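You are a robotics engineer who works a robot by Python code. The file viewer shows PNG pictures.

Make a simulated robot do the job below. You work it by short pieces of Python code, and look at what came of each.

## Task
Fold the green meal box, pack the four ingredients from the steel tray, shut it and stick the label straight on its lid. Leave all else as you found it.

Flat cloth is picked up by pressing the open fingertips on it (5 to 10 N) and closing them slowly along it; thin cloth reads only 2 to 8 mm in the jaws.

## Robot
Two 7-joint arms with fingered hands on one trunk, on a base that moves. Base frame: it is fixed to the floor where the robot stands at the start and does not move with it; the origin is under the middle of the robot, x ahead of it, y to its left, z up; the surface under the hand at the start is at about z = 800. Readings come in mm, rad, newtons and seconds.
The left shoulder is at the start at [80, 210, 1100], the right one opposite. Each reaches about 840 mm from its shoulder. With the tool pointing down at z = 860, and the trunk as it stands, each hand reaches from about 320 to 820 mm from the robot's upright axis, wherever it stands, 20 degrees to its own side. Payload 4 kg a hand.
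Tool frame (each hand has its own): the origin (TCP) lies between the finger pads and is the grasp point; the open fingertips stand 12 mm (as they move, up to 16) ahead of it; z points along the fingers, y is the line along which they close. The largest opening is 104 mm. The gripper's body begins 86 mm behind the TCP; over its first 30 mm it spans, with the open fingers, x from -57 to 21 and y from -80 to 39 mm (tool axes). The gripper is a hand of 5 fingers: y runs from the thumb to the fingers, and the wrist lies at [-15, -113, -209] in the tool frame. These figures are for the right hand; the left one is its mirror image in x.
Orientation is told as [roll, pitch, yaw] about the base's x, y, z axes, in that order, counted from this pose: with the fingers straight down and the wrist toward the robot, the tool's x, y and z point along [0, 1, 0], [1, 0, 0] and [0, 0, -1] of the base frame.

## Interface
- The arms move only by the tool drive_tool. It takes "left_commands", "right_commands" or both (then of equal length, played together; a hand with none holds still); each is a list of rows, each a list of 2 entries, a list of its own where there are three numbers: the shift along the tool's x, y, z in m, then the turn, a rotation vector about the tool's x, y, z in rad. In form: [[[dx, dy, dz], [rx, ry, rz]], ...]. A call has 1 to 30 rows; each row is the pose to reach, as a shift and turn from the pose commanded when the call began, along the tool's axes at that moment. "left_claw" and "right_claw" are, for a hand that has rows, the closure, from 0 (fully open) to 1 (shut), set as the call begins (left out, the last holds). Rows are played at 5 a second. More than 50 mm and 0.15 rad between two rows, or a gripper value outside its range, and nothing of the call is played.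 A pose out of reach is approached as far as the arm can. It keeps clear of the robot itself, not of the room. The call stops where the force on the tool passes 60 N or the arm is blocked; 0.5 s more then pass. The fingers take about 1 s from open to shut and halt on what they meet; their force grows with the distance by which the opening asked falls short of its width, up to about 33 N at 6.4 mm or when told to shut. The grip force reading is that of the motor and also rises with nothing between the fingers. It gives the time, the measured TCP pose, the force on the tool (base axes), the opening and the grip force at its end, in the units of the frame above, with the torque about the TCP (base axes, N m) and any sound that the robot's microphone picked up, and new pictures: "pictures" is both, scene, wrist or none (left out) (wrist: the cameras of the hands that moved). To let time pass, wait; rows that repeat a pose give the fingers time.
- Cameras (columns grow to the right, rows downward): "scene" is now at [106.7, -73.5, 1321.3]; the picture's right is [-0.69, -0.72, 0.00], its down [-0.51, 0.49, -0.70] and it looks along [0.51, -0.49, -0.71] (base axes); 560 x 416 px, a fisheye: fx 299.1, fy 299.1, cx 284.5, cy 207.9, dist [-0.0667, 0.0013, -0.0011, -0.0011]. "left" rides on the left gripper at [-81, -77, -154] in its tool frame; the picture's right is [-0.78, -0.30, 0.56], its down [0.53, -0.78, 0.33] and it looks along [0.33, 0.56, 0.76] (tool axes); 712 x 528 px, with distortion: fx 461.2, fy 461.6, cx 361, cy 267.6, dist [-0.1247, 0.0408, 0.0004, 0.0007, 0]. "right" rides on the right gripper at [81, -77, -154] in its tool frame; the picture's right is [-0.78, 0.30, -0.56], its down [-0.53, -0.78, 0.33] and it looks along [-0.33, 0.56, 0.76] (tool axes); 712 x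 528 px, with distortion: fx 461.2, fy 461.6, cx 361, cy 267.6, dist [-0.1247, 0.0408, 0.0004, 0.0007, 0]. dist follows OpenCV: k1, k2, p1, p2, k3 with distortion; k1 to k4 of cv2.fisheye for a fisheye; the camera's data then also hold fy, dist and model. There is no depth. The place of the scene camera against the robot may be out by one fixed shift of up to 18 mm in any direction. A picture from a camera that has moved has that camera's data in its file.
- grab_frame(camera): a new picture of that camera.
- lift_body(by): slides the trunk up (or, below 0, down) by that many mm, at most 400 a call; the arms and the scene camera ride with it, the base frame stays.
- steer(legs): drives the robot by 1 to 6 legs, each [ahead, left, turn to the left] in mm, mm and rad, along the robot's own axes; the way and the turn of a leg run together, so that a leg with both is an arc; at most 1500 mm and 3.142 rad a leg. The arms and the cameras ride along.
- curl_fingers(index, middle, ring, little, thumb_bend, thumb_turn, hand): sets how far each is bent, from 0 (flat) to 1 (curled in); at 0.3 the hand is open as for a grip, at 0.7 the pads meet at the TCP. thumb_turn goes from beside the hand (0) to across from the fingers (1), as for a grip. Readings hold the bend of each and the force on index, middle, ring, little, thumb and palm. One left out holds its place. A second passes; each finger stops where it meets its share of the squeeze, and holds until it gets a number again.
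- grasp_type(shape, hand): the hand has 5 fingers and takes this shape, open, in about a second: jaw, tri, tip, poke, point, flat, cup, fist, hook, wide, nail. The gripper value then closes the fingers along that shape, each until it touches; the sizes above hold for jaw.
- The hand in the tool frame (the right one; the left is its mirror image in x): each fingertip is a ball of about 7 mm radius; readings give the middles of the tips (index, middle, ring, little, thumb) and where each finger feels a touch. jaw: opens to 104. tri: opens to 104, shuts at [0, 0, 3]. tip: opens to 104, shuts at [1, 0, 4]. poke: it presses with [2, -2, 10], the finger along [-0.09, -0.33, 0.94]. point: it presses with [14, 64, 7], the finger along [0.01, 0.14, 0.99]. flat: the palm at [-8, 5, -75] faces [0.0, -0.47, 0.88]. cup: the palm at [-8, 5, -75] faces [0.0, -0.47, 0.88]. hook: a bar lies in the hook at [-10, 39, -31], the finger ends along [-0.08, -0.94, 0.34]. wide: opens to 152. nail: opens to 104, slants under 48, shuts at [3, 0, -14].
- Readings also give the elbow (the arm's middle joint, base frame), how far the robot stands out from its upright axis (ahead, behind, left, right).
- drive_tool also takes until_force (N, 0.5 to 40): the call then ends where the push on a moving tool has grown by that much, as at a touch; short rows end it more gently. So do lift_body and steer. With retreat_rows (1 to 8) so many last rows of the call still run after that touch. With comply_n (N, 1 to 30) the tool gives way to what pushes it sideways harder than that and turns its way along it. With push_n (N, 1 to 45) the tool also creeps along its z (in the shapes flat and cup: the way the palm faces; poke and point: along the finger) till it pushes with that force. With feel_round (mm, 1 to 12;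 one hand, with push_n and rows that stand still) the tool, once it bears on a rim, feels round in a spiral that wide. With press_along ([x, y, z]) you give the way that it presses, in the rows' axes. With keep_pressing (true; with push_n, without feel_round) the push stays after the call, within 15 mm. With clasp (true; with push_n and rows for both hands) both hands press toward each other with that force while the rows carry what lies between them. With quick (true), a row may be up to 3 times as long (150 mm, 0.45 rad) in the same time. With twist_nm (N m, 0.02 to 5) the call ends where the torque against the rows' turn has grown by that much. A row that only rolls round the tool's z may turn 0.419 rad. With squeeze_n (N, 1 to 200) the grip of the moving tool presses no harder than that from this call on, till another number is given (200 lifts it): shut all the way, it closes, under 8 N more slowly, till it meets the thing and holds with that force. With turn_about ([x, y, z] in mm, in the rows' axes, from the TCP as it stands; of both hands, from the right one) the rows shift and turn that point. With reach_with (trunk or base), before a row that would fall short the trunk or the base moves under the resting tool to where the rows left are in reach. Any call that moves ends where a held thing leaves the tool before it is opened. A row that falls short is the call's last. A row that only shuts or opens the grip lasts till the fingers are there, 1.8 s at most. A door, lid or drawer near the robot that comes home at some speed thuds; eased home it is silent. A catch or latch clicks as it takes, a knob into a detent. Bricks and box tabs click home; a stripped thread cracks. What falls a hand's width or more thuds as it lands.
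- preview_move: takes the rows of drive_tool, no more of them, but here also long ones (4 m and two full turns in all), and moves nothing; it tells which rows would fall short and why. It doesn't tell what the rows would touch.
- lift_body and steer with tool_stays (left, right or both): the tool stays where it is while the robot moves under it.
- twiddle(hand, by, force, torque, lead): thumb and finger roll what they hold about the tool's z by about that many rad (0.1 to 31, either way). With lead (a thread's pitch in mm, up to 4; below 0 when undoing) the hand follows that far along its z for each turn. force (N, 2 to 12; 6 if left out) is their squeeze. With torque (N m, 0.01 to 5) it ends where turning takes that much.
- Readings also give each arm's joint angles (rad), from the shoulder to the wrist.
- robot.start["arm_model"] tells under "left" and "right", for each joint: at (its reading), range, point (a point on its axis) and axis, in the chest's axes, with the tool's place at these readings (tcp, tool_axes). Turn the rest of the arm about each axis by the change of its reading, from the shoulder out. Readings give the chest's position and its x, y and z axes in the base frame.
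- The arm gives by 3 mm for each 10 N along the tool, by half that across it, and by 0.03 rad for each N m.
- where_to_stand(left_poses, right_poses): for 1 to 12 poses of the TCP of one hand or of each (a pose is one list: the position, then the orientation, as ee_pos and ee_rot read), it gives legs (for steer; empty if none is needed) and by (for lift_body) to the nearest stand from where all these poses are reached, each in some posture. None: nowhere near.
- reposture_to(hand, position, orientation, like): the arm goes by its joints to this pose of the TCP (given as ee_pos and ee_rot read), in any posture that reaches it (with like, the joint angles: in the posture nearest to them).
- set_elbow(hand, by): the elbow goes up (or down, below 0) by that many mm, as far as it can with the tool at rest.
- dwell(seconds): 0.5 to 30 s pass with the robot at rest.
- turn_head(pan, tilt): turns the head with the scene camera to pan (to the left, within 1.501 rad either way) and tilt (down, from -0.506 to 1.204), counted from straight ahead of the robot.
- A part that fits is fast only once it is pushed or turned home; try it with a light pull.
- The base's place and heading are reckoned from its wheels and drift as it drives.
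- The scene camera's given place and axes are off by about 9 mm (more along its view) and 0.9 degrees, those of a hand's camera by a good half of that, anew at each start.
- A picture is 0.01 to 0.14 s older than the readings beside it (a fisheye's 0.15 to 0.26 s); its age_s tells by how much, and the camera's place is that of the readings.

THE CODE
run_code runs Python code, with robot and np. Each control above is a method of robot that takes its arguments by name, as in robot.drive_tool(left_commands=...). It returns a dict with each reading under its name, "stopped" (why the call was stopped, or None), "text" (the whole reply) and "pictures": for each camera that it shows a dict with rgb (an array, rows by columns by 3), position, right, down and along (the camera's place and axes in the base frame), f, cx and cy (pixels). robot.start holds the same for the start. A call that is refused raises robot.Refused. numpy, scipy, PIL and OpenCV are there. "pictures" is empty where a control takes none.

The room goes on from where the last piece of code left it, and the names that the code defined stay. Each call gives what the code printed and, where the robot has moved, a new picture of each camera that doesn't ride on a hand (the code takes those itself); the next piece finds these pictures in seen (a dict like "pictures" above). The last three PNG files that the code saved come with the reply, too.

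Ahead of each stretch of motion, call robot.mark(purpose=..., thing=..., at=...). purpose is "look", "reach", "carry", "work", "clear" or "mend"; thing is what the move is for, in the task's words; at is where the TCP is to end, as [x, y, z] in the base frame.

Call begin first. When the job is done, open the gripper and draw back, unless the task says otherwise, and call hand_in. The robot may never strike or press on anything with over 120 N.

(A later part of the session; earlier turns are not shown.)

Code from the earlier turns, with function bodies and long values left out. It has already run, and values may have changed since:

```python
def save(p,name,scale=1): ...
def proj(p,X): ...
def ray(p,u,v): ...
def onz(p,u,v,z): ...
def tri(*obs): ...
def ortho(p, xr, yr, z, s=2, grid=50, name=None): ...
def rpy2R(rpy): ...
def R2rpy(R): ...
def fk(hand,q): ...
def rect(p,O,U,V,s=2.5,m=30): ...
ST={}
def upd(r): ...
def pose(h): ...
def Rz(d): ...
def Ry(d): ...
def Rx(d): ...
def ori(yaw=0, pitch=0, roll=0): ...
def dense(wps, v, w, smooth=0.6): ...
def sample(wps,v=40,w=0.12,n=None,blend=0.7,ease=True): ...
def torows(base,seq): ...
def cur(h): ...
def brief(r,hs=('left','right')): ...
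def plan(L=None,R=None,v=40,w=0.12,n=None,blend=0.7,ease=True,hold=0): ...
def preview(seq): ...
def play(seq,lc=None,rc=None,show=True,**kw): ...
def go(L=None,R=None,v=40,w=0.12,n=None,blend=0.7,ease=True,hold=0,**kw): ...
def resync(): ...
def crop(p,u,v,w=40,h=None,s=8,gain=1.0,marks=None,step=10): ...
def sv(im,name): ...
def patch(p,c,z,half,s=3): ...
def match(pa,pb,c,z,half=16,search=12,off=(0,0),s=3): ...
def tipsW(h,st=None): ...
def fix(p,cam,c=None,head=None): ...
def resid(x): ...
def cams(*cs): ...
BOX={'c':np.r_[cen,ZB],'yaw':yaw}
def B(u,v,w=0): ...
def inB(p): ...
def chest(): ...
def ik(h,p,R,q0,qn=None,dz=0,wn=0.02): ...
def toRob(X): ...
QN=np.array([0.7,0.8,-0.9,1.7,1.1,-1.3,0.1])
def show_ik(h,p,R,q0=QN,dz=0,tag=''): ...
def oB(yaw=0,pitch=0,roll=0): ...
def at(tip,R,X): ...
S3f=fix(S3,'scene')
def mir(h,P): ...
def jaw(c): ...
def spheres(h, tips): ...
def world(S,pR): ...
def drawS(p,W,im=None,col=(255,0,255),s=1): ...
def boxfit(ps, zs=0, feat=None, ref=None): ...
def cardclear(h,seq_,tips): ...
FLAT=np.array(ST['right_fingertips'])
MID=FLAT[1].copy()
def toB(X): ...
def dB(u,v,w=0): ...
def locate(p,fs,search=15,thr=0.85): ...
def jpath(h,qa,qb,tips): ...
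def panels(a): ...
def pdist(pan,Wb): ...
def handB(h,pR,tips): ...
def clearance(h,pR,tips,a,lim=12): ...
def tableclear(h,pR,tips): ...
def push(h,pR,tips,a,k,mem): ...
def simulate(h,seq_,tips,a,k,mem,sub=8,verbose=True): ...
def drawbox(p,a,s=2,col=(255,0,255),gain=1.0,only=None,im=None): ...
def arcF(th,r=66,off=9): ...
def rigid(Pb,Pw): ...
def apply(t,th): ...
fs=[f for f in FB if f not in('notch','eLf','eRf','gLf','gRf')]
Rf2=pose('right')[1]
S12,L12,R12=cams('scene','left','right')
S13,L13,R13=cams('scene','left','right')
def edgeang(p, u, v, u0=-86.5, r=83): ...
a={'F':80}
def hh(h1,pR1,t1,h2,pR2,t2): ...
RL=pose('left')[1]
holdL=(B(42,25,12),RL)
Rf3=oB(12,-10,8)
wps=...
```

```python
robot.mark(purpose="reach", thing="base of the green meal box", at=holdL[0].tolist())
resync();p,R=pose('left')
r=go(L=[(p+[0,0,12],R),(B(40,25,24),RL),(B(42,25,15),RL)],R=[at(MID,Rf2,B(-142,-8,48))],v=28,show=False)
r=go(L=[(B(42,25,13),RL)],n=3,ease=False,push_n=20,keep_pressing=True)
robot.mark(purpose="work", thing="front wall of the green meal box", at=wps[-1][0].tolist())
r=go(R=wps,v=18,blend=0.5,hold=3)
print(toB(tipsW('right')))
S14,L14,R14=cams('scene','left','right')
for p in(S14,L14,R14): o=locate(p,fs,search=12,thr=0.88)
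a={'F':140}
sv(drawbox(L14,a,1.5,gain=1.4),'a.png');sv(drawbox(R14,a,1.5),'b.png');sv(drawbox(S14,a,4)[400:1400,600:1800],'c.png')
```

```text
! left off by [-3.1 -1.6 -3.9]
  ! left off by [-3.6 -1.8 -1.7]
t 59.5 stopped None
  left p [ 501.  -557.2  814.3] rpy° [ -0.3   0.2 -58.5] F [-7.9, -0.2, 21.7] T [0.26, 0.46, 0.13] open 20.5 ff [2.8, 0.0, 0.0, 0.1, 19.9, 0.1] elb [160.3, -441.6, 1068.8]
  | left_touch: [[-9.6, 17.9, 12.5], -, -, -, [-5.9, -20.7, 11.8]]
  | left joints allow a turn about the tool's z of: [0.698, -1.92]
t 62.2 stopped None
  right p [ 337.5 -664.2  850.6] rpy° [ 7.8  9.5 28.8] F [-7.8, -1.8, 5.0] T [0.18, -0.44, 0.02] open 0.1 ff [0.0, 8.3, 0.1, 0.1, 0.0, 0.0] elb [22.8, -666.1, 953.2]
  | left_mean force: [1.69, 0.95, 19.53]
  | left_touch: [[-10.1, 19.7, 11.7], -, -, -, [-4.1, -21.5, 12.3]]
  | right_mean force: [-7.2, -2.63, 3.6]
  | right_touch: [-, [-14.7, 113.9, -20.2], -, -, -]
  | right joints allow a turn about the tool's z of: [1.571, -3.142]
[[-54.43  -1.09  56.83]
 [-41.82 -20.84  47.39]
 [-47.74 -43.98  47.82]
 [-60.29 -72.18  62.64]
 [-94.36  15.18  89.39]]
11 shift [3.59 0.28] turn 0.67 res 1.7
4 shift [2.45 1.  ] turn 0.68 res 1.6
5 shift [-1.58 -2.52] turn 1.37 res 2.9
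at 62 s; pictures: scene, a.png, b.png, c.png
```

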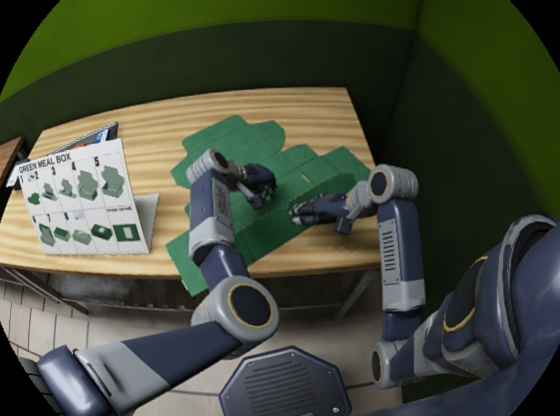

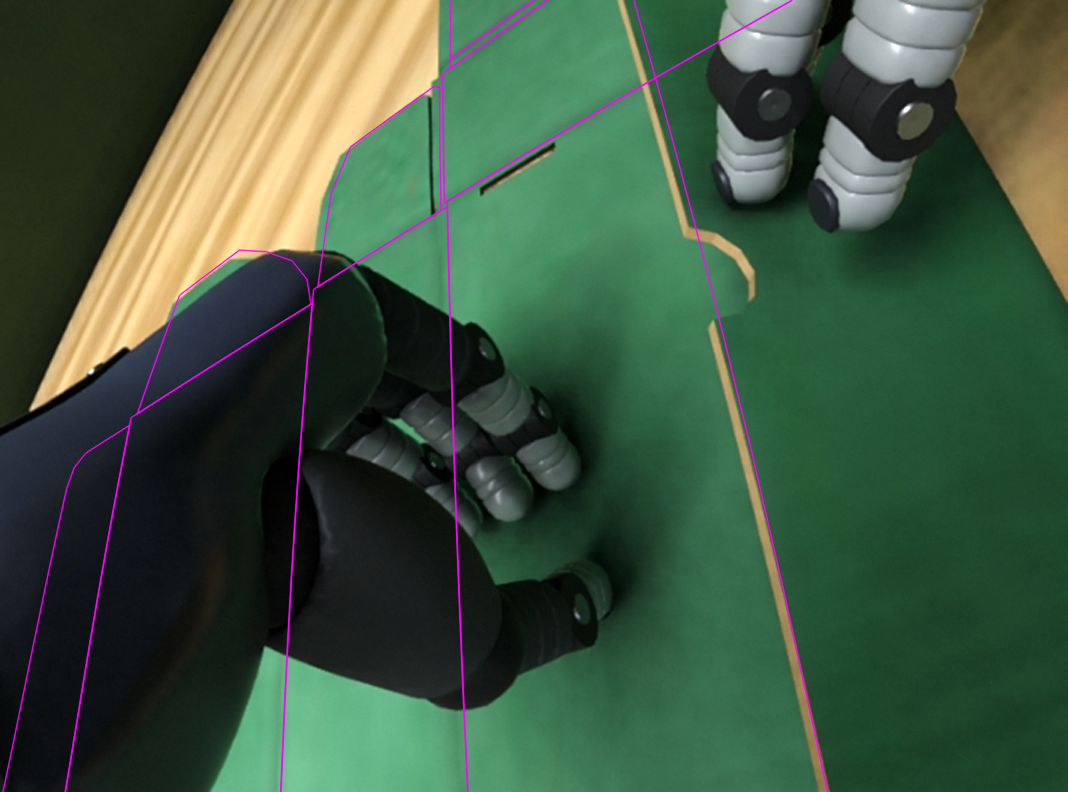

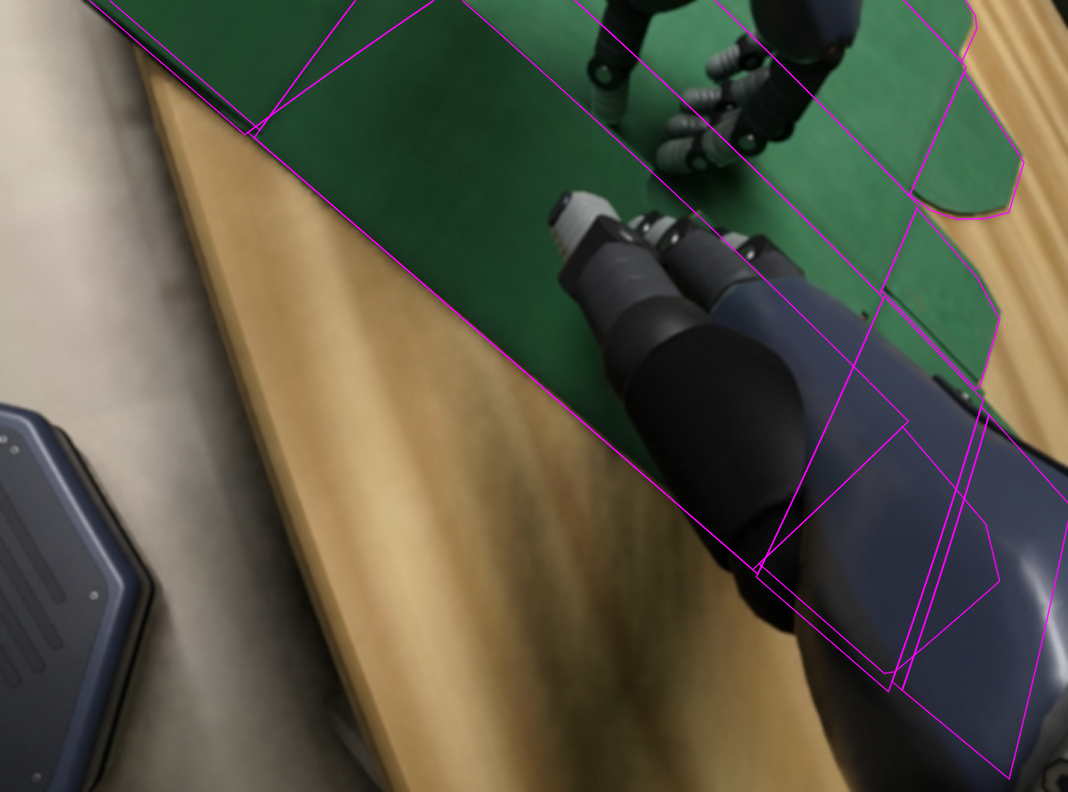

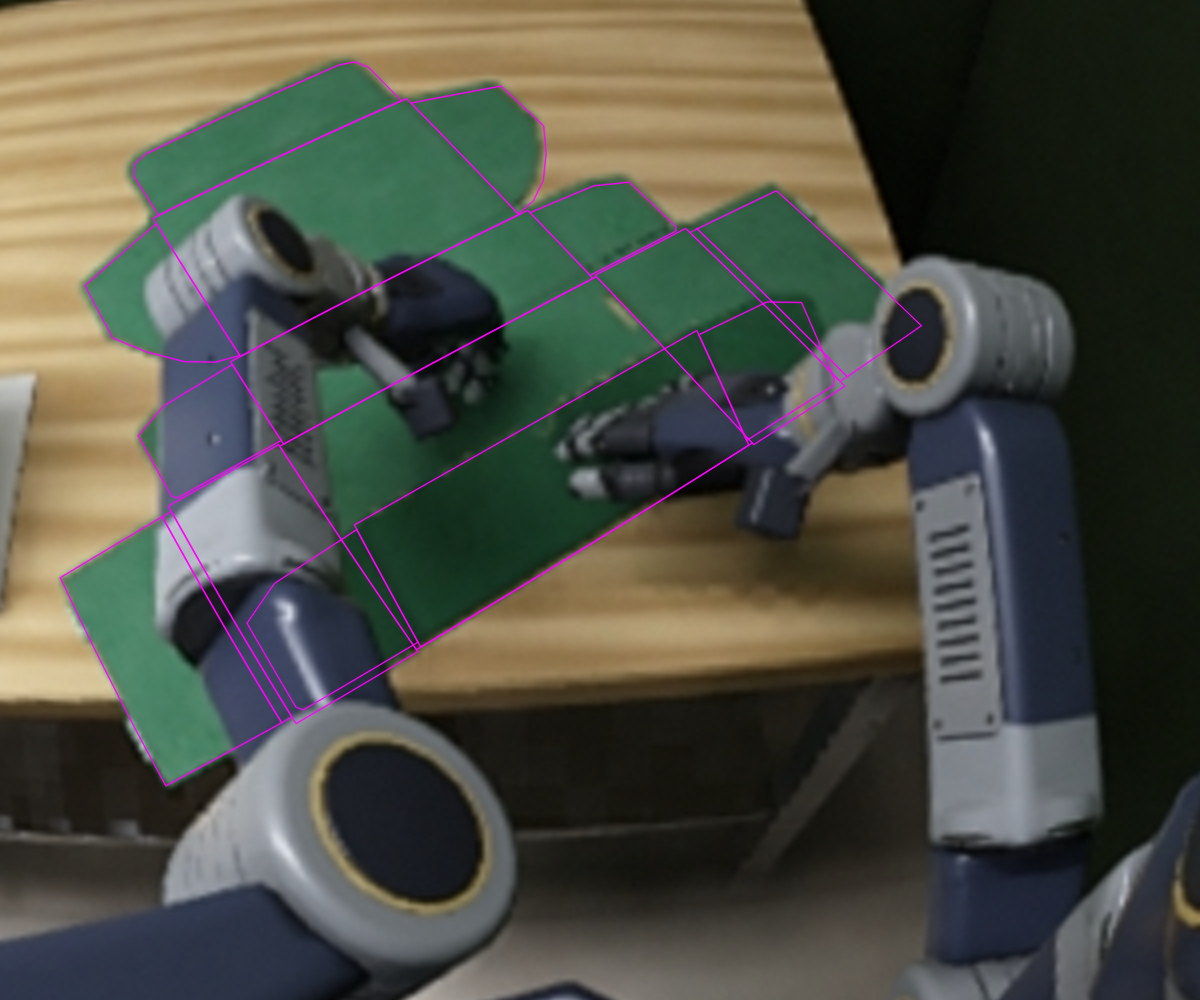

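```python
apply((2.8,0.6),0.7)
print(edgeang(L14,765/1.5,540/1.5))
robot.mark(purpose="clear", thing="front wall of the green meal box", at=at(MID,Rf2,B(-145,-50,52))[0].tolist())
r=go(R=[at(MID,oB(13,-4,12),B(-75,-22,62)),at(MID,Rf2,B(-110,-30,60)),at(MID,Rf2,B(-145,-50,52))],v=25,hold=2)
S15,L15,R15=cams('scene','left','right')
a={'F':75}
sv(drawbox(L15,a,1.5,gain=1.4),'a.png');sv(drawbox(R15,a,1.5),'b.png');sv(drawbox(S15,a,4)[400:1400,600:1800],'c.png')
```

```text
[np.float64(138.26435746652717), np.float64(-167.71216055700557)]
t 64.5 stopped None
  right p [ 252.  -727.1  839.9] rpy° [14.9  1.  31.7] F [-0.9, 0.7, -0.8] T [0.0, 0.01, 0.03] open 0.1 ff [0.1, 0.0, 0.0, 0.1, 0.0, 0.0] elb [7.9, -621.9, 959.0]
  | left_mean force: [-0.04, -0.15, 20.75]
  | left_touch: [[-9.2, 19.5, 12.1], -, -, -, [-5.5, -20.9, 12.2]]
  | right_mean force: [-0.24, -0.08, 0.22]
  | right joints allow a turn about the tool's z of: [2.443, -0.349]
at 64 s; pictures: scene, a.png, b.png, c.png
```

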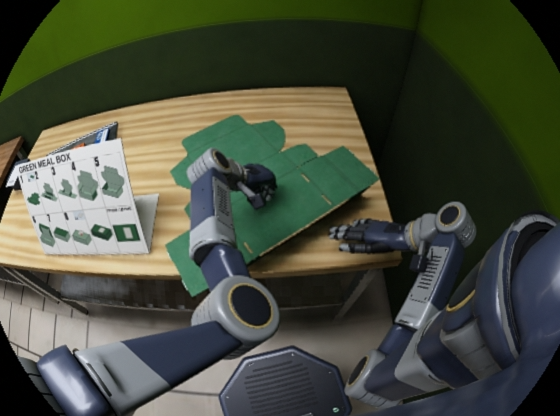

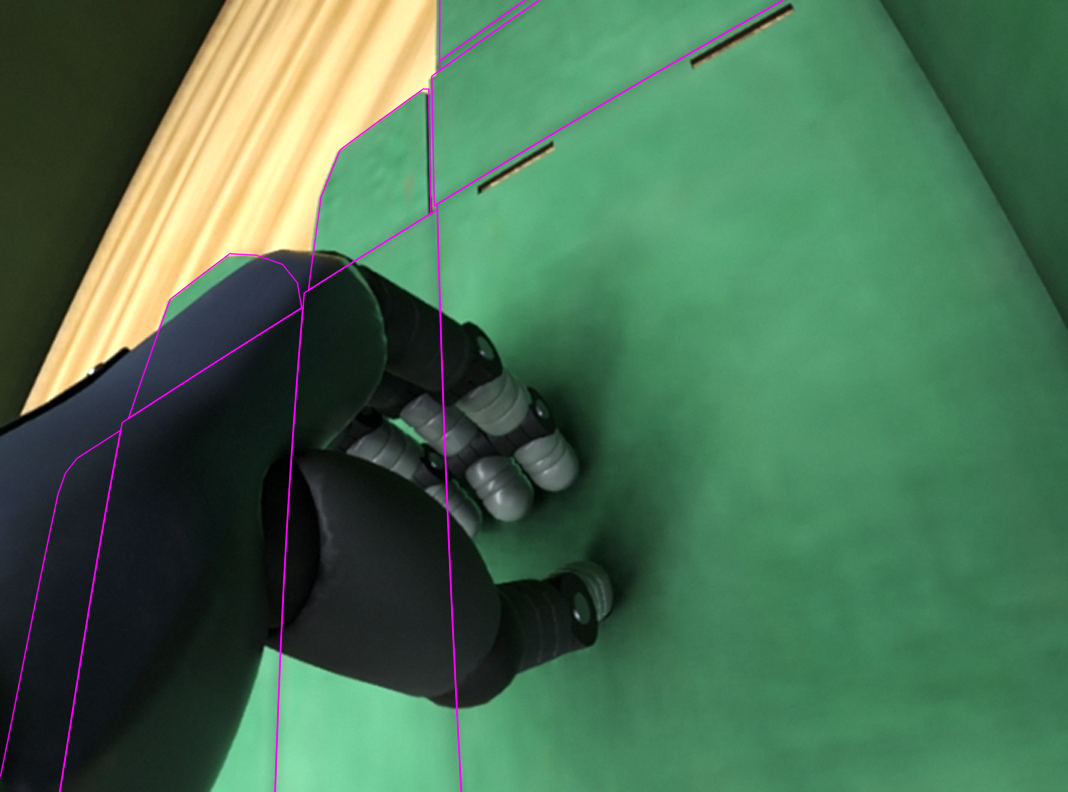

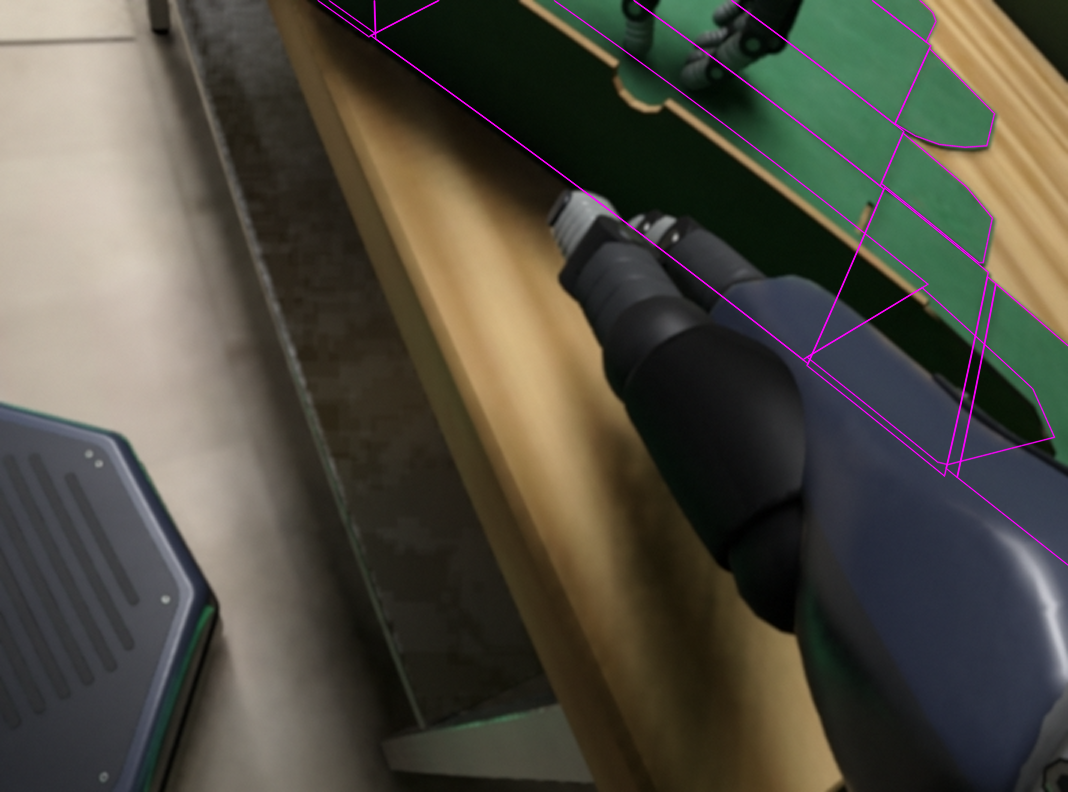

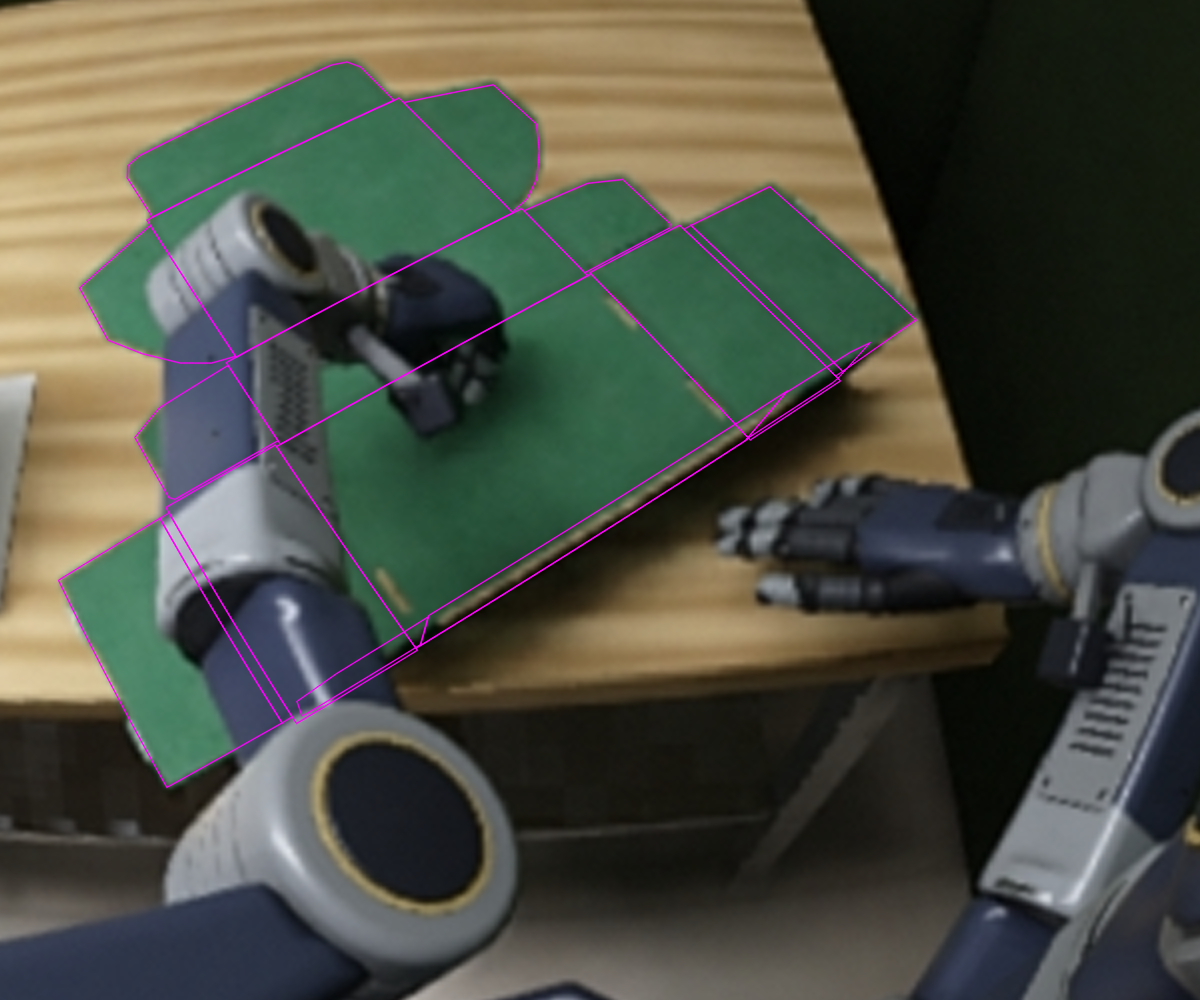

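```python
print(edgeang(R15,760/1.5,168/1.5),edgeang(S15,(600+600)/4-.4,(400+523)/4-.4))
robot.mark(purpose="work", thing="front wall of the green meal box", at=at(MID,Rf3,B(-30,-20,38))[0].tolist())
def aw(t,R_,v=-25,r=66): return at(MID,R_,B(arcF(t,r)[0],v,arcF(t,r)[1]))
def mom(r):
    F=np.array(r.get('right_mean force',r['right_force']))@Rz(BOX['yaw']);X=toB(tipsW('right')[1])-[-86.5,0,-1.5]
    th=np.degrees(np.arctan2(X[2],-X[0])+np.arcsin(9/np.hypot(X[0],X[2])))
    print('theta %.1f'%th,'F',F,'M %.0f'%(-F[0]*X[2]+F[2]*X[0]),r['right_finger forces'])
r=go(R=[aw(72,Rf2,-38),aw(95,Rf2,-30),aw(118,oB(13,-5,11))],v=22,blend=0.5,hold=3,show=False);mom(r)
Rf4=oB(12,-16,6)
r=go(R=[aw(134,Rf3),aw(146,Rf4,r=64)],v=12,blend=0.5,hold=3,show=False);mom(r);print(r['stopped'],[l for l in r['text'].split('\n') if 'sound' in l or 'hear' in l])
L16,=cams('left');sv(drawbox(L16,{'F':146},1.5,gain=1.4),'a.png')
```

```text
[np.float64(70.90540139076822), np.float64(170.6471189615106)] [np.float64(70.51835078651592), np.float64(-116.76651913767593)]
theta 116.8 F [-2.25 -0.19  0.11] M 152 [0.0, 2.1, 0.0, 0.0, 0.0, 0.0]
  ! right off by [-0.1 -1.7  3.3]
theta 141.7 F [-9.94  0.99 10.2 ] M 976 [0.0, 13.1, 0.0, 0.0, 0.0, 0.0]
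None []
at 69 s; pictures: scene, a.png
```

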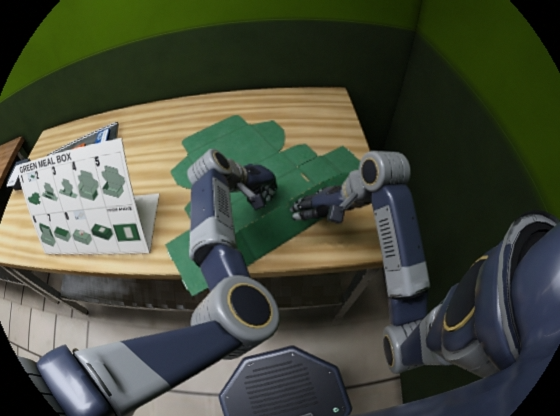

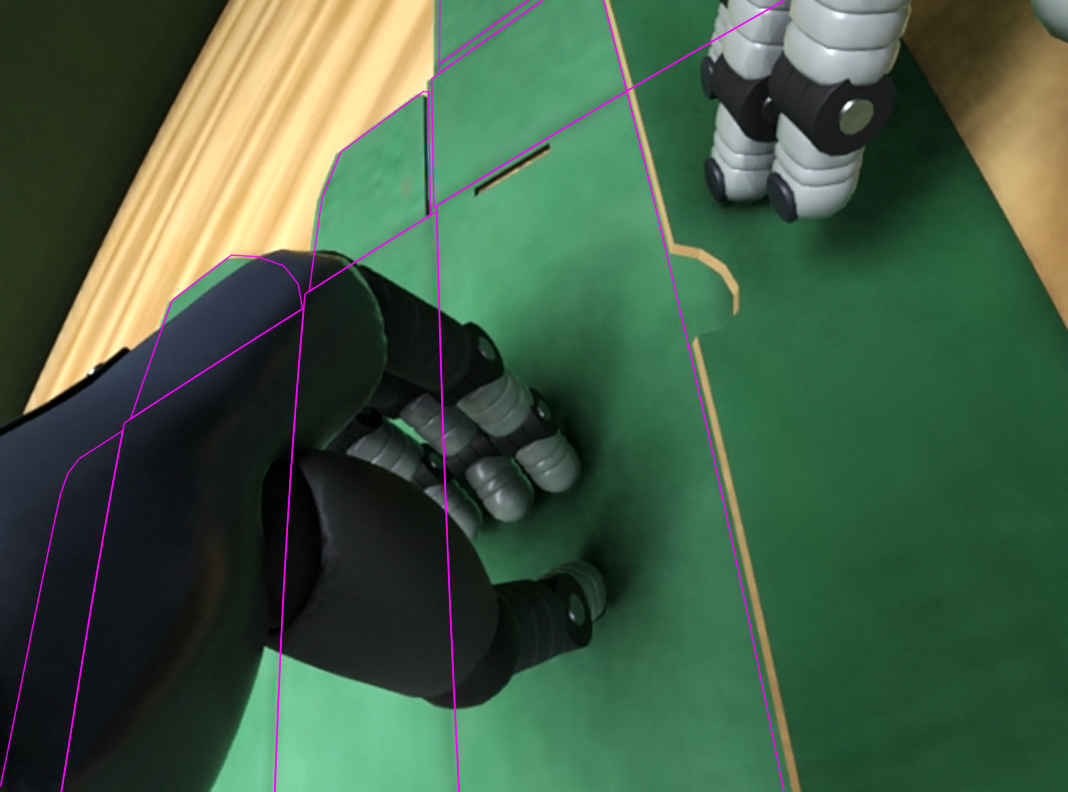

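```python
print(edgeang(L16,740/1.5,540/1.5))
r=go(R=[aw(134,Rf3,r=65)],n=2,hold=2,show=False);mom(r)
r=upd(robot.dwell(seconds=5));mom(r)
robot.mark(purpose="clear", thing="front wall of the green meal box", at=at(MID,Rf2,B(-150,-110,55))[0].tolist())
r=go(R=[at(MID,oB(13,-4,12),B(-78,-28,62)),at(MID,Rf2,B(-118,-45,60)),at(MID,Rf2,B(-148,-90,52))],v=28,hold=1)
S17,L17,R17=cams('scene','left','right')
a={'F':72}
sv(drawbox(R17,a,1.5),'b.png');sv(drawbox(S17,a,4)[400:1400,600:1800],'c.png')
```

```text
[np.float64(142.92533207104725), np.float64(-176.08921920991594)]
theta 134.1 F [-1.6   0.45  1.34] M 140 [0.0, 1.9, 0.1, 0.0, 0.1, 0.1]
theta 134.0 F [-1.75  0.09  1.6 ] M 150 [0.0, 2.1, 0.0, 0.0, 0.0, 0.1]
t 77.2 stopped None
  right p [ 262.4 -764.9  840.7] rpy° [14.7  0.7 31.7] F [-0.6, 0.4, 0.1] T [-0.03, 0.02, 0.0] open 0.1 ff [0.0, 0.0, 0.0, 0.0, 0.0, 0.1] elb [21.3, -656.0, 952.7]
  | left_touch: [[-10.0, 18.0, 11.9], -, -, -, [-4.2, -20.8, 11.5]]
  | right joints allow a turn about the tool's z of: [2.094, -2.793]
at 77 s; pictures: scene, b.png, c.png
```

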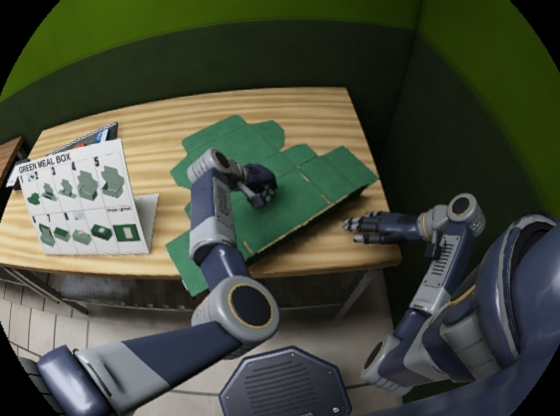

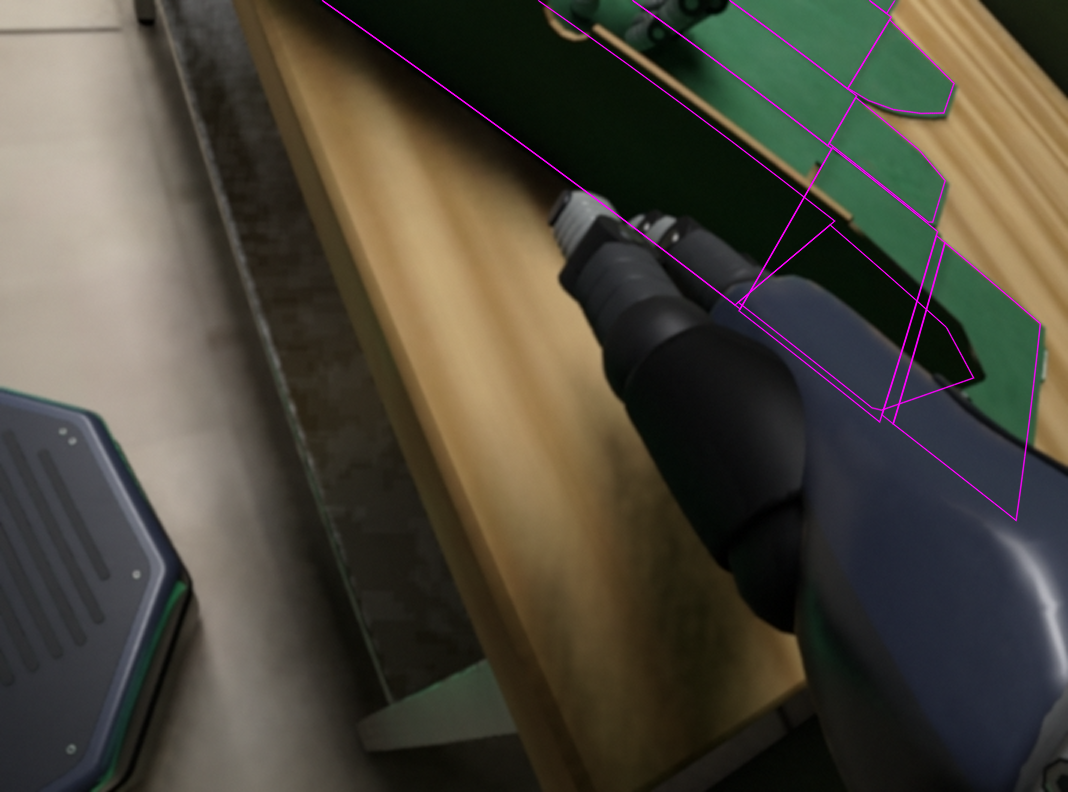

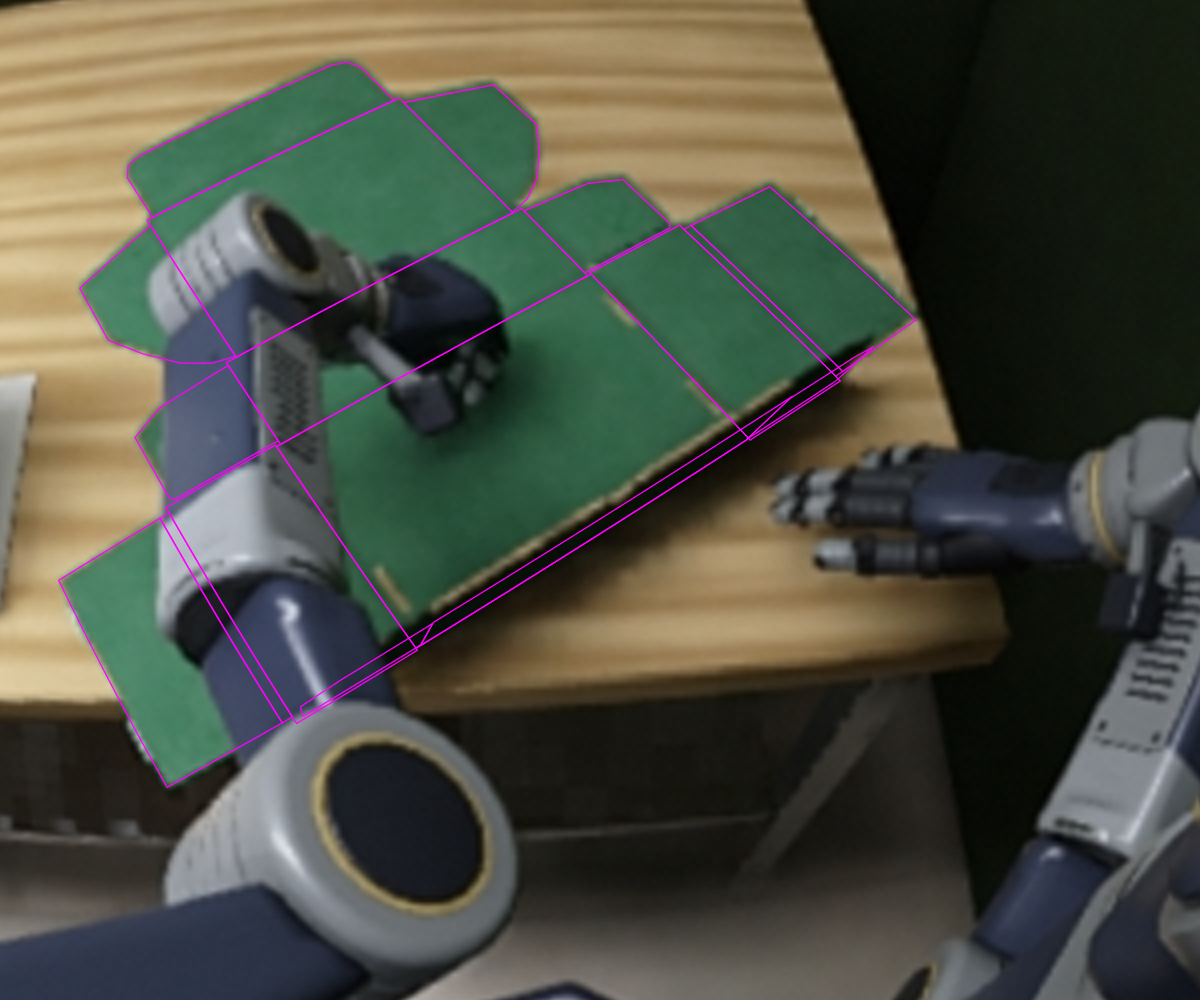

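```python
print(edgeang(R17,720/1.5,117/1.5),edgeang(S17,(600+560)/4-.4,(400+531)/4-.4))
A={'F':76}
IDX=FLAT[0].copy()
def earp(side,wall,th,r,z,off=9,wang=76):
    # point beside the ear's outer face; side +1 left, -1 right; wall -1 front, +1 back
    t=np.radians(th);w=np.radians(wang)
    e=np.array([wall*np.cos(w),0,np.sin(w)]);n=np.array([-wall*np.sin(w),0,np.cos(w)]);s=np.array([0,side,0.])
    P=np.array([wall*86.5,side*125,-1.5])+(r*np.cos(t)+off*np.sin(t))*s+(r*np.sin(t)-off*np.cos(t))*n
    return P+e*(z-P[2])/e[2]
wps=[at(MID,oB(18,0,12),B(-122,-165,30))]+[at(tp,oB(yw,0,rl),B(*earp(-1,-1,t,r_,z_))) for t,tp,yw,rl,r_,z_ in((10,MID,20,10,52,30),(40,MID,32,5,56,30),(70,IDX,45,0,45,34),(100,IDX,58,-5,50,36),(120,IDX,66,-5,52,38),(138,IDX,72,-5,54,38))]
simulate('right',[cur('right')]+wps,FLAT,A,'eFR',['eFR']);
print([hh('left',pose('left'),jaw(.82),'right',w_,FLAT) for w_ in wps])
seq=plan(R=wps,v=25,w=0.12,blend=0.5,hold=1);print(len(seq['right']));preview(seq)
```

```text
[np.float64(75.92918273443757), np.float64(163.02160090836279)] [np.float64(75.99970739524232), np.float64(-123.71652644870115)]
1 eFR 0.0 None table (26.5, 'M1.0') {}
2 eFR 9.5 ('eFR', 'M1.0') table (26.5, 'M1.0') {}
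3 eFR 39.5 ('eFR', 'M1.0') table (26.5, 'M1.0') {}
4 eFR 69.5 ('eFR', 'I1.0') table (26.0, 'M1.0') {}
5 eFR 99.5 ('eFR', 'I1.0') table (30.0, 'M1.0') {}
6 eFR 119.5 ('eFR', 'I1.0') table (32.0, 'M1.0') {'F': (5.2, 'T1.0')}
7 eFR 382.0 ('eFR', 'T0.6') table (32.0, 'M1.0') {'F': (-0.6, 'T1.0')}
[(204.2, 'I0.5', 'M1.0'), (193.2, 'I0.4', 'I1.0'), (172.6, 'I0.5', 'M1.0'), (142.1, 'I0.5', 'M1.0'), (110.4, 'I0.5', 'M1.0'), (92.6, 'I0.5', 'M1.0'), (82.9, 'I0.5', 'M1.0')]
15
every row is in reach
right fingertips at the last pose, as now bent (base frame): [[452.0, -695.0, 841.0], [476.0, -685.0, 838.0], [496.0, -696.0, 840.0], [518.0, -717.0, 858.0], [422.0, -735.0, 861.0]]
at 77 s; pictures: scene
```

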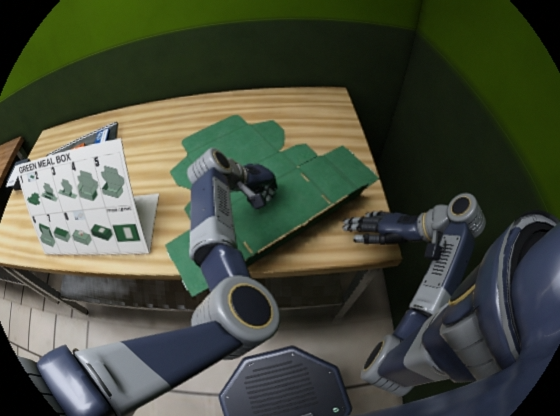

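```python
wps=[at(MID,oB(18,0,12),B(-122,-165,30))]+[at(tp,oB(yw,0,rl),B(*earp(-1,-1,t,r_,z_))) for t,tp,yw,rl,r_,z_ in((10,MID,24,10,52,30),(40,MID,38,5,58,30),(70,IDX,55,0,48,34),(100,IDX,70,0,54,36),(120,IDX,80,0,58,38),(139,IDX,88,0,62,38))]
simulate('right',[cur('right')]+wps,FLAT,A,'eFR',['eFR']);
print(clearance('right',wps[-1],FLAT,{'F':76,'eFR':139},15),clearance('right',wps[-1],FLAT,{'F':66,'eFR':135},15))
seq=plan(R=wps,v=25,w=0.12,blend=0.5,hold=1);print(len(seq['right']));preview(seq)
```

```text
1 eFR 0.0 None table (26.5, 'M1.0') {}
2 eFR 9.5 ('eFR', 'M1.0') table (26.5, 'M1.0') {}
3 eFR 40.0 ('eFR', 'M1.0') table (26.5, 'M1.0') {}
4 eFR 72.5 ('eFR', 'M1.0') table (26.0, 'M1.0') {}
5 eFR 99.5 ('eFR', 'I1.0') table (28.0, 'M1.0') {}
6 eFR 120.0 ('eFR', 'I1.0') table (30.0, 'M1.0') {}
7 eFR 139.0 ('eFR', 'I1.0') table (30.0, 'M1.0') {}
{'eFR': (0.5, 'I1.0')} {'eFR': (-0.8, 'I1.0')}
17
every row is in reach
right fingertips at the last pose, as now bent (base frame): [[455.0, -687.0, 841.0], [474.0, -671.0, 836.0], [498.0, -676.0, 837.0], [525.0, -689.0, 853.0], [439.0, -733.0, 864.0]]
at 77 s; pictures: scene
```

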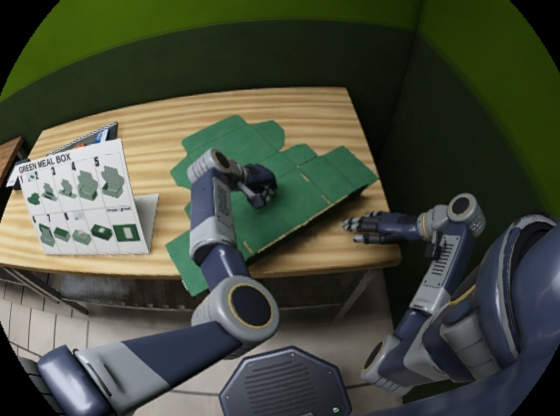

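```python
robot.mark(purpose="work", thing="right front ear of the green meal box", at=wps[-1][0].tolist())
r=play(seq);print(r['right_joint angles'],toB(tipsW('right')))
S18,L18,R18=cams('scene','left','right')
a={'F':76,'eFR':135}
sv(drawbox(L18,a,1.5,gain=1.4),'a.png');sv(drawbox(R18,a,1.5),'b.png');sv(drawbox(S18,a,4)[400:1400,600:1800],'c.png')
```

```text
t 81.6 stopped None
  right p [ 491.9 -776.8  817. ] rpy° [  0.2  -0.1 105.6] F [1.9, -0.4, 0.5] T [0.04, 0.02, -0.06] open 95.9 ff [0.7, 0.1, 0.0, 0.0, 0.0, 0.0] elb [269.1, -779.3, 1119.5]
  | left_touch: [[-9.5, 17.8, 12.1], -, -, -, [-4.5, -21.3, 12.7]]
  | right_touch: [[15.8, 104.0, -23.1], -, -, -, -]
  | right joints allow a turn about the tool's z of: [4.363, 0.0]
[0.4, 1.159, -0.548, 0.052, 1.026, -1.632, -2.316] [[ -46.91  -87.35   39.33]
 [ -26.17  -77.66   34.88]
 [  -4.41  -90.53   33.8 ]
 [  18.07 -110.14   49.51]
 [ -77.42 -126.33   60.88]]
at 82 s; pictures: scene, a.png, b.png, c.png
```

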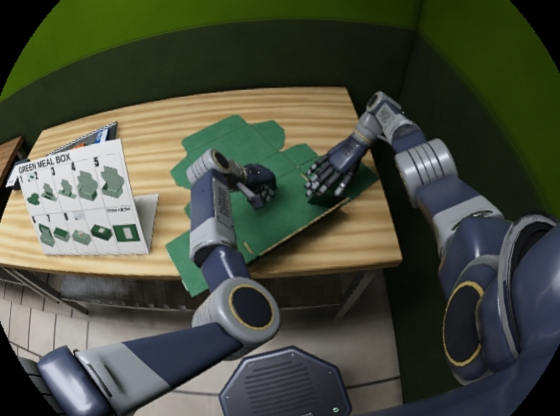

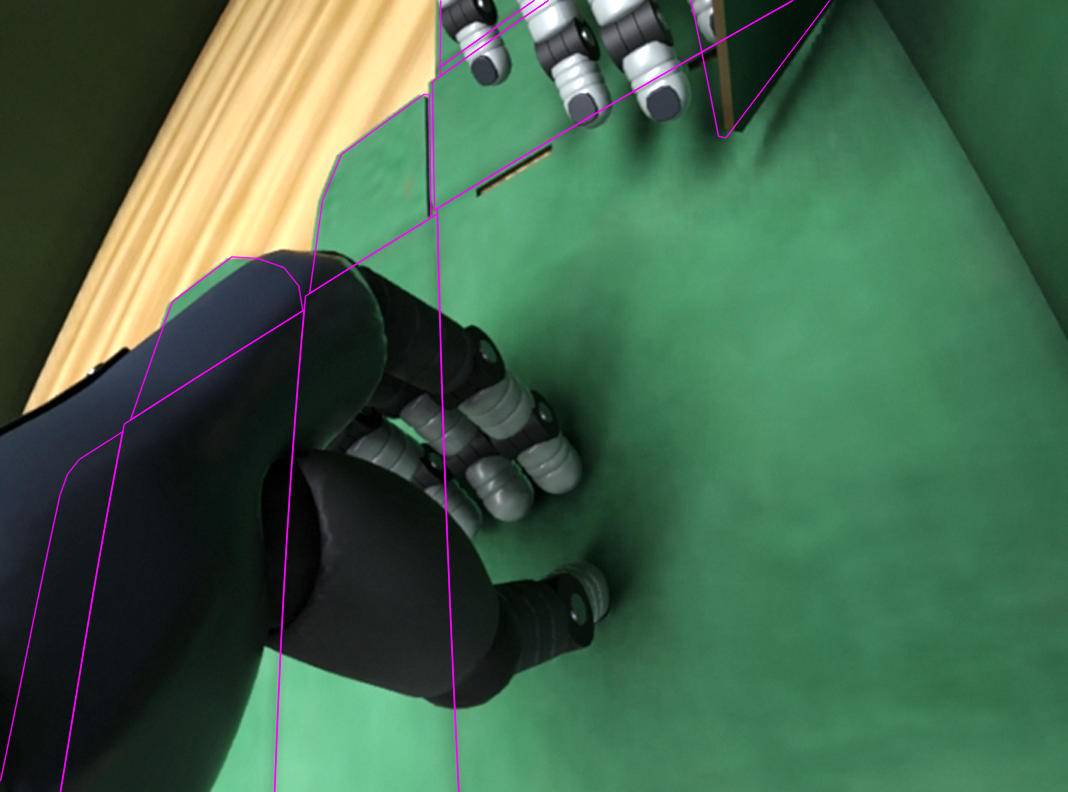

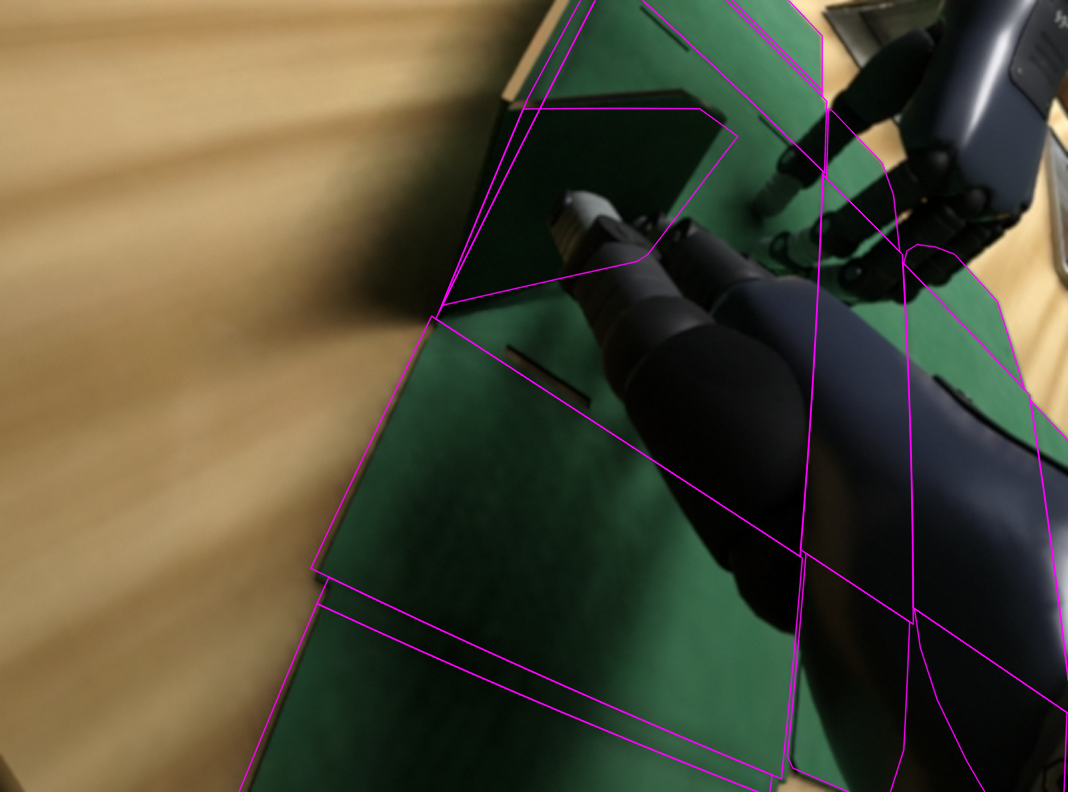

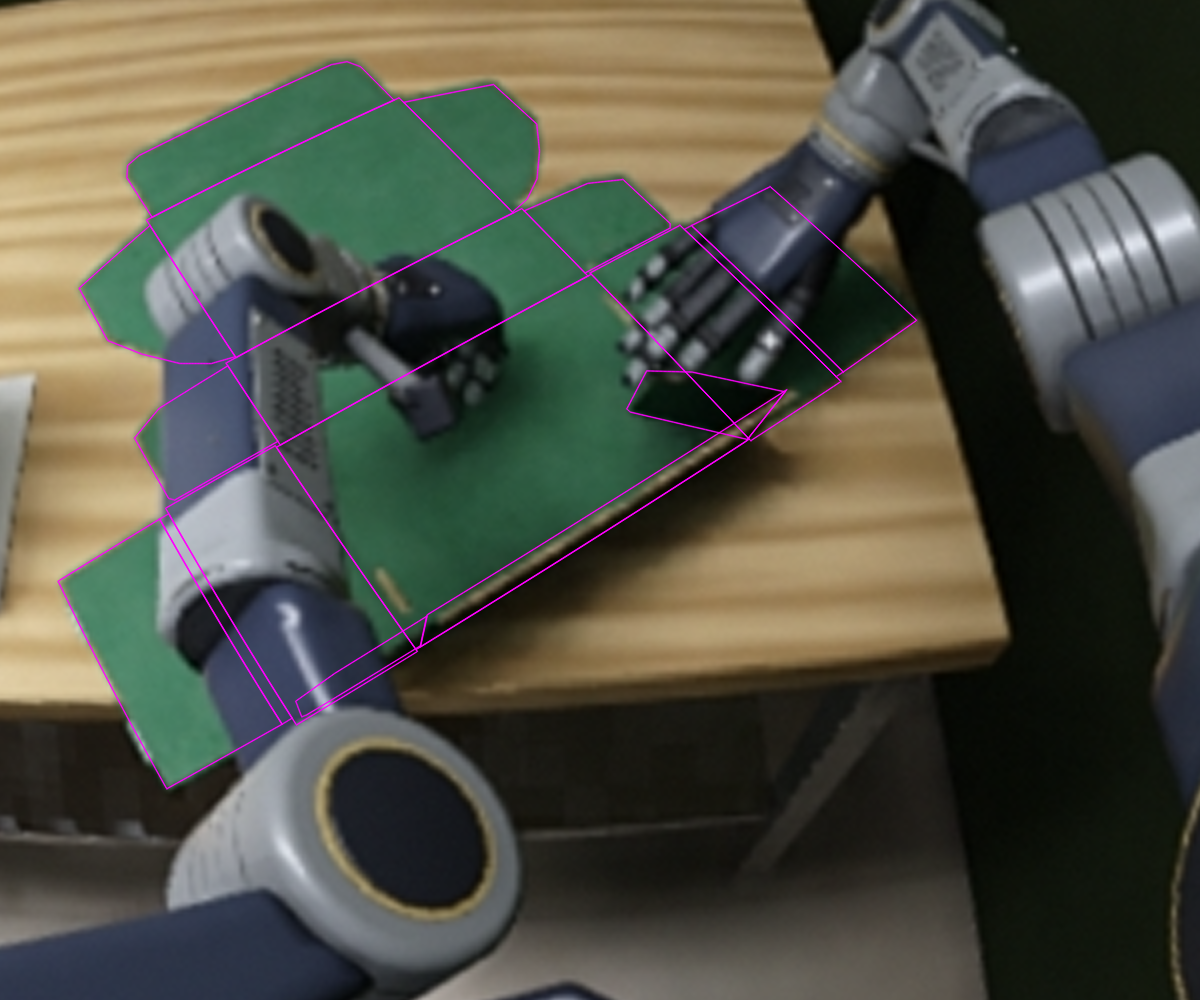

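```python
for p in(S18,L18): o=locate(p,[f for f in fs if f not in('sRf',)],search=10,thr=0.88)
def wallpt(r,v,w=76): return B(-86.5-r*np.cos(np.radians(w)),v,-1.5+r*np.sin(np.radians(w)))
Rp=oB(0,14)
q0=np.array(ST['left_joint angles']);print(q0)
for tag,pp in(('pre',wallpt(125,-50)),('pinch',wallpt(52,-50))):
    qb=show_ik('left',pp,Rp,tag=tag); show_ik('left',pp,Rp,q0=q0,tag=tag+' cur')
BOXn={'c':np.array([405,-590,803.]),'yaw':-6.}
old=dict(BOX);BOX.update(BOXn)
show_ik('left',wallpt(52,-50)+[0,0,25],oB(0,14,-8),tag='end');show_ik('left',B(45,30,12),oB(-70),tag='hold')
BOX.update(old)
qa,*_=ik('left',B(20,10,95),oB(-55),q0);qb,*_=ik('left',wallpt(135,-50),Rp,QN);jpath('left',qa,qb,jaw(.6))
```

```text
10 shift [ 1.44 -1.2 ] turn 0.20 res 1.4
4 shift [ 0.45 -0.01] turn 0.21 res 0.2
[-0.93  0.92  1.27  0.91 -0.28 -1.05 -1.16]
pre left err 0.0 0.0 q [-0.75  1.09 -1.24  0.87  0.15 -1.77  1.84] elb [ 284.   43. 1111.] wr [ 269. -257. 1098.]
pre cur left err 0.0 0.0 q [-1.44  0.9   0.63  0.87 -1.34 -1.42  1.34] elb [  95.  -15. 1055.] wr [ 269. -257. 1098.]
pinch left err 0.1 0.0 q [-0.79  1.03 -1.3   0.67  0.16 -1.57  1.91] elb [ 271.   42. 1095.] wr [ 286. -251. 1028.]
pinch cur left err 0.1 0.0 q [-1.35  0.85  0.59  0.67 -1.33 -1.3   1.51] elb [ 115.   -4. 1046.] wr [ 286. -251. 1028.]
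end left err 0.0 0.0 q [-0.33  0.58 -1.33  1.53 -0.32 -1.55  1.6 ] elb [ 237.  174. 1002.] wr [ 192. -120. 1048.]
hold left err 0.0 0.0 q [ 0.04  0.81 -1.12  1.    1.08 -0.9  -0.62] elb [ 289.  234. 1042.] wr [ 482.    5. 1024.]
[20. 10. 95.] elb [ 153.  -31. 1089.] card 201.2
[  5. -50. 169.] elb [ 168.  -25. 1088.] card 240.7
[-29. -94. 224.] elb [ 184.  -17. 1087.] card 285.1
[ -74. -123.  253.] elb [ 202.   -8. 1087.] card 331.7
[-117. -136.  257.] elb [ 220.    1. 1089.] card 376.4
[-148. -134.  238.] elb [ 237.   11. 1093.] card 415.2
[-161. -118.  204.] elb [ 254.   22. 1099.] card 443.8
[-151.  -90.  164.] elb [ 271.   32. 1106.] card 423.1
[-119.  -50.  130.] elb [ 285.   43. 1114.] card 375.0
at 82 s; pictures: none, as the robot has not moved
```

```python
apply((0.8,-0.5),0.2)
S_=S18
print('wall foot',onz(S_,389,300,0),onz(S_,402,400,0),onz(S3f,783/2,600/2,0),onz(S3f,780/2,825/2,0))
BOXN={'c':np.array([415,-615,803.]),'yaw':-22.}
class inbox:
    def __init__(s,b): s.b=b
    def __enter__(s): s.o=dict(BOX);BOX.update(s.b)
    def __exit__(s,*a): BOX.update(s.o)
with inbox(BOXN): readyR=at(MID,oB(65,0,0),B(235,-225,75))
show_ik('right',*readyR,q0=np.array(ST['right_joint angles']))
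resync();pl,Rl=pose('left');pr,Rr=pose('right')
seq=plan(L=[(pl+[0,0,25],Rl),(B(25,15,80),oB(-62))],R=[at(IDX,oB(80),B(-25,-135,45)),at(IDX,oB(60),B(0,-200,75)),readyR],v=40,w=0.13)
print([clearance('right',s,FLAT,{'F':76,'eFR':72}) for s in seq['right']]);preview(seq)
```

```text
wall foot [  271.1 -1115.      0. ] [-271.64 -978.09    0.  ] [  410.32 -1149.07     0.  ] [ -191.75 -1001.95     0.  ]
 right err 0.0 0.0 q [ 0.9   1.03 -0.38  0.44  0.98 -1.44 -1.61] elb [ 224. -412. 1086.] wr [ 449. -610. 1068.]
[{'eFR': (-9.3, 'M0.4')}, {'eFR': (-7.8, 'I0.9')}, {'eFR': (3.7, 'I1.0')}, {}, {}, {}, {}, {}, {}, {}]
right hand would fall short: row 1, 2, 3, 4, 5, 6 (row 1: joint 4 at its end (1 is at the shoulder); short by 15.0 mm and 0.035 rad; another posture of the arm reaches the last pose; with reach_with the robot looks for a place from which the rows are in reach)
left fingertips at the last pose, as now bent (base frame): [[500.0, -582.0, 868.0], [512.0, -570.0, 868.0], [524.0, -558.0, 872.0], [536.0, -549.0, 884.0], [479.0, -553.0, 869.0]]
right fingertips at the last pose, as now bent (base frame): [[527.0, -903.0, 883.0], [549.0, -912.0, 878.0], [555.0, -935.0, 879.0], [556.0, -966.0, 895.0], [478.0, -909.0, 905.0]]
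at 82 s; pictures: scene
```

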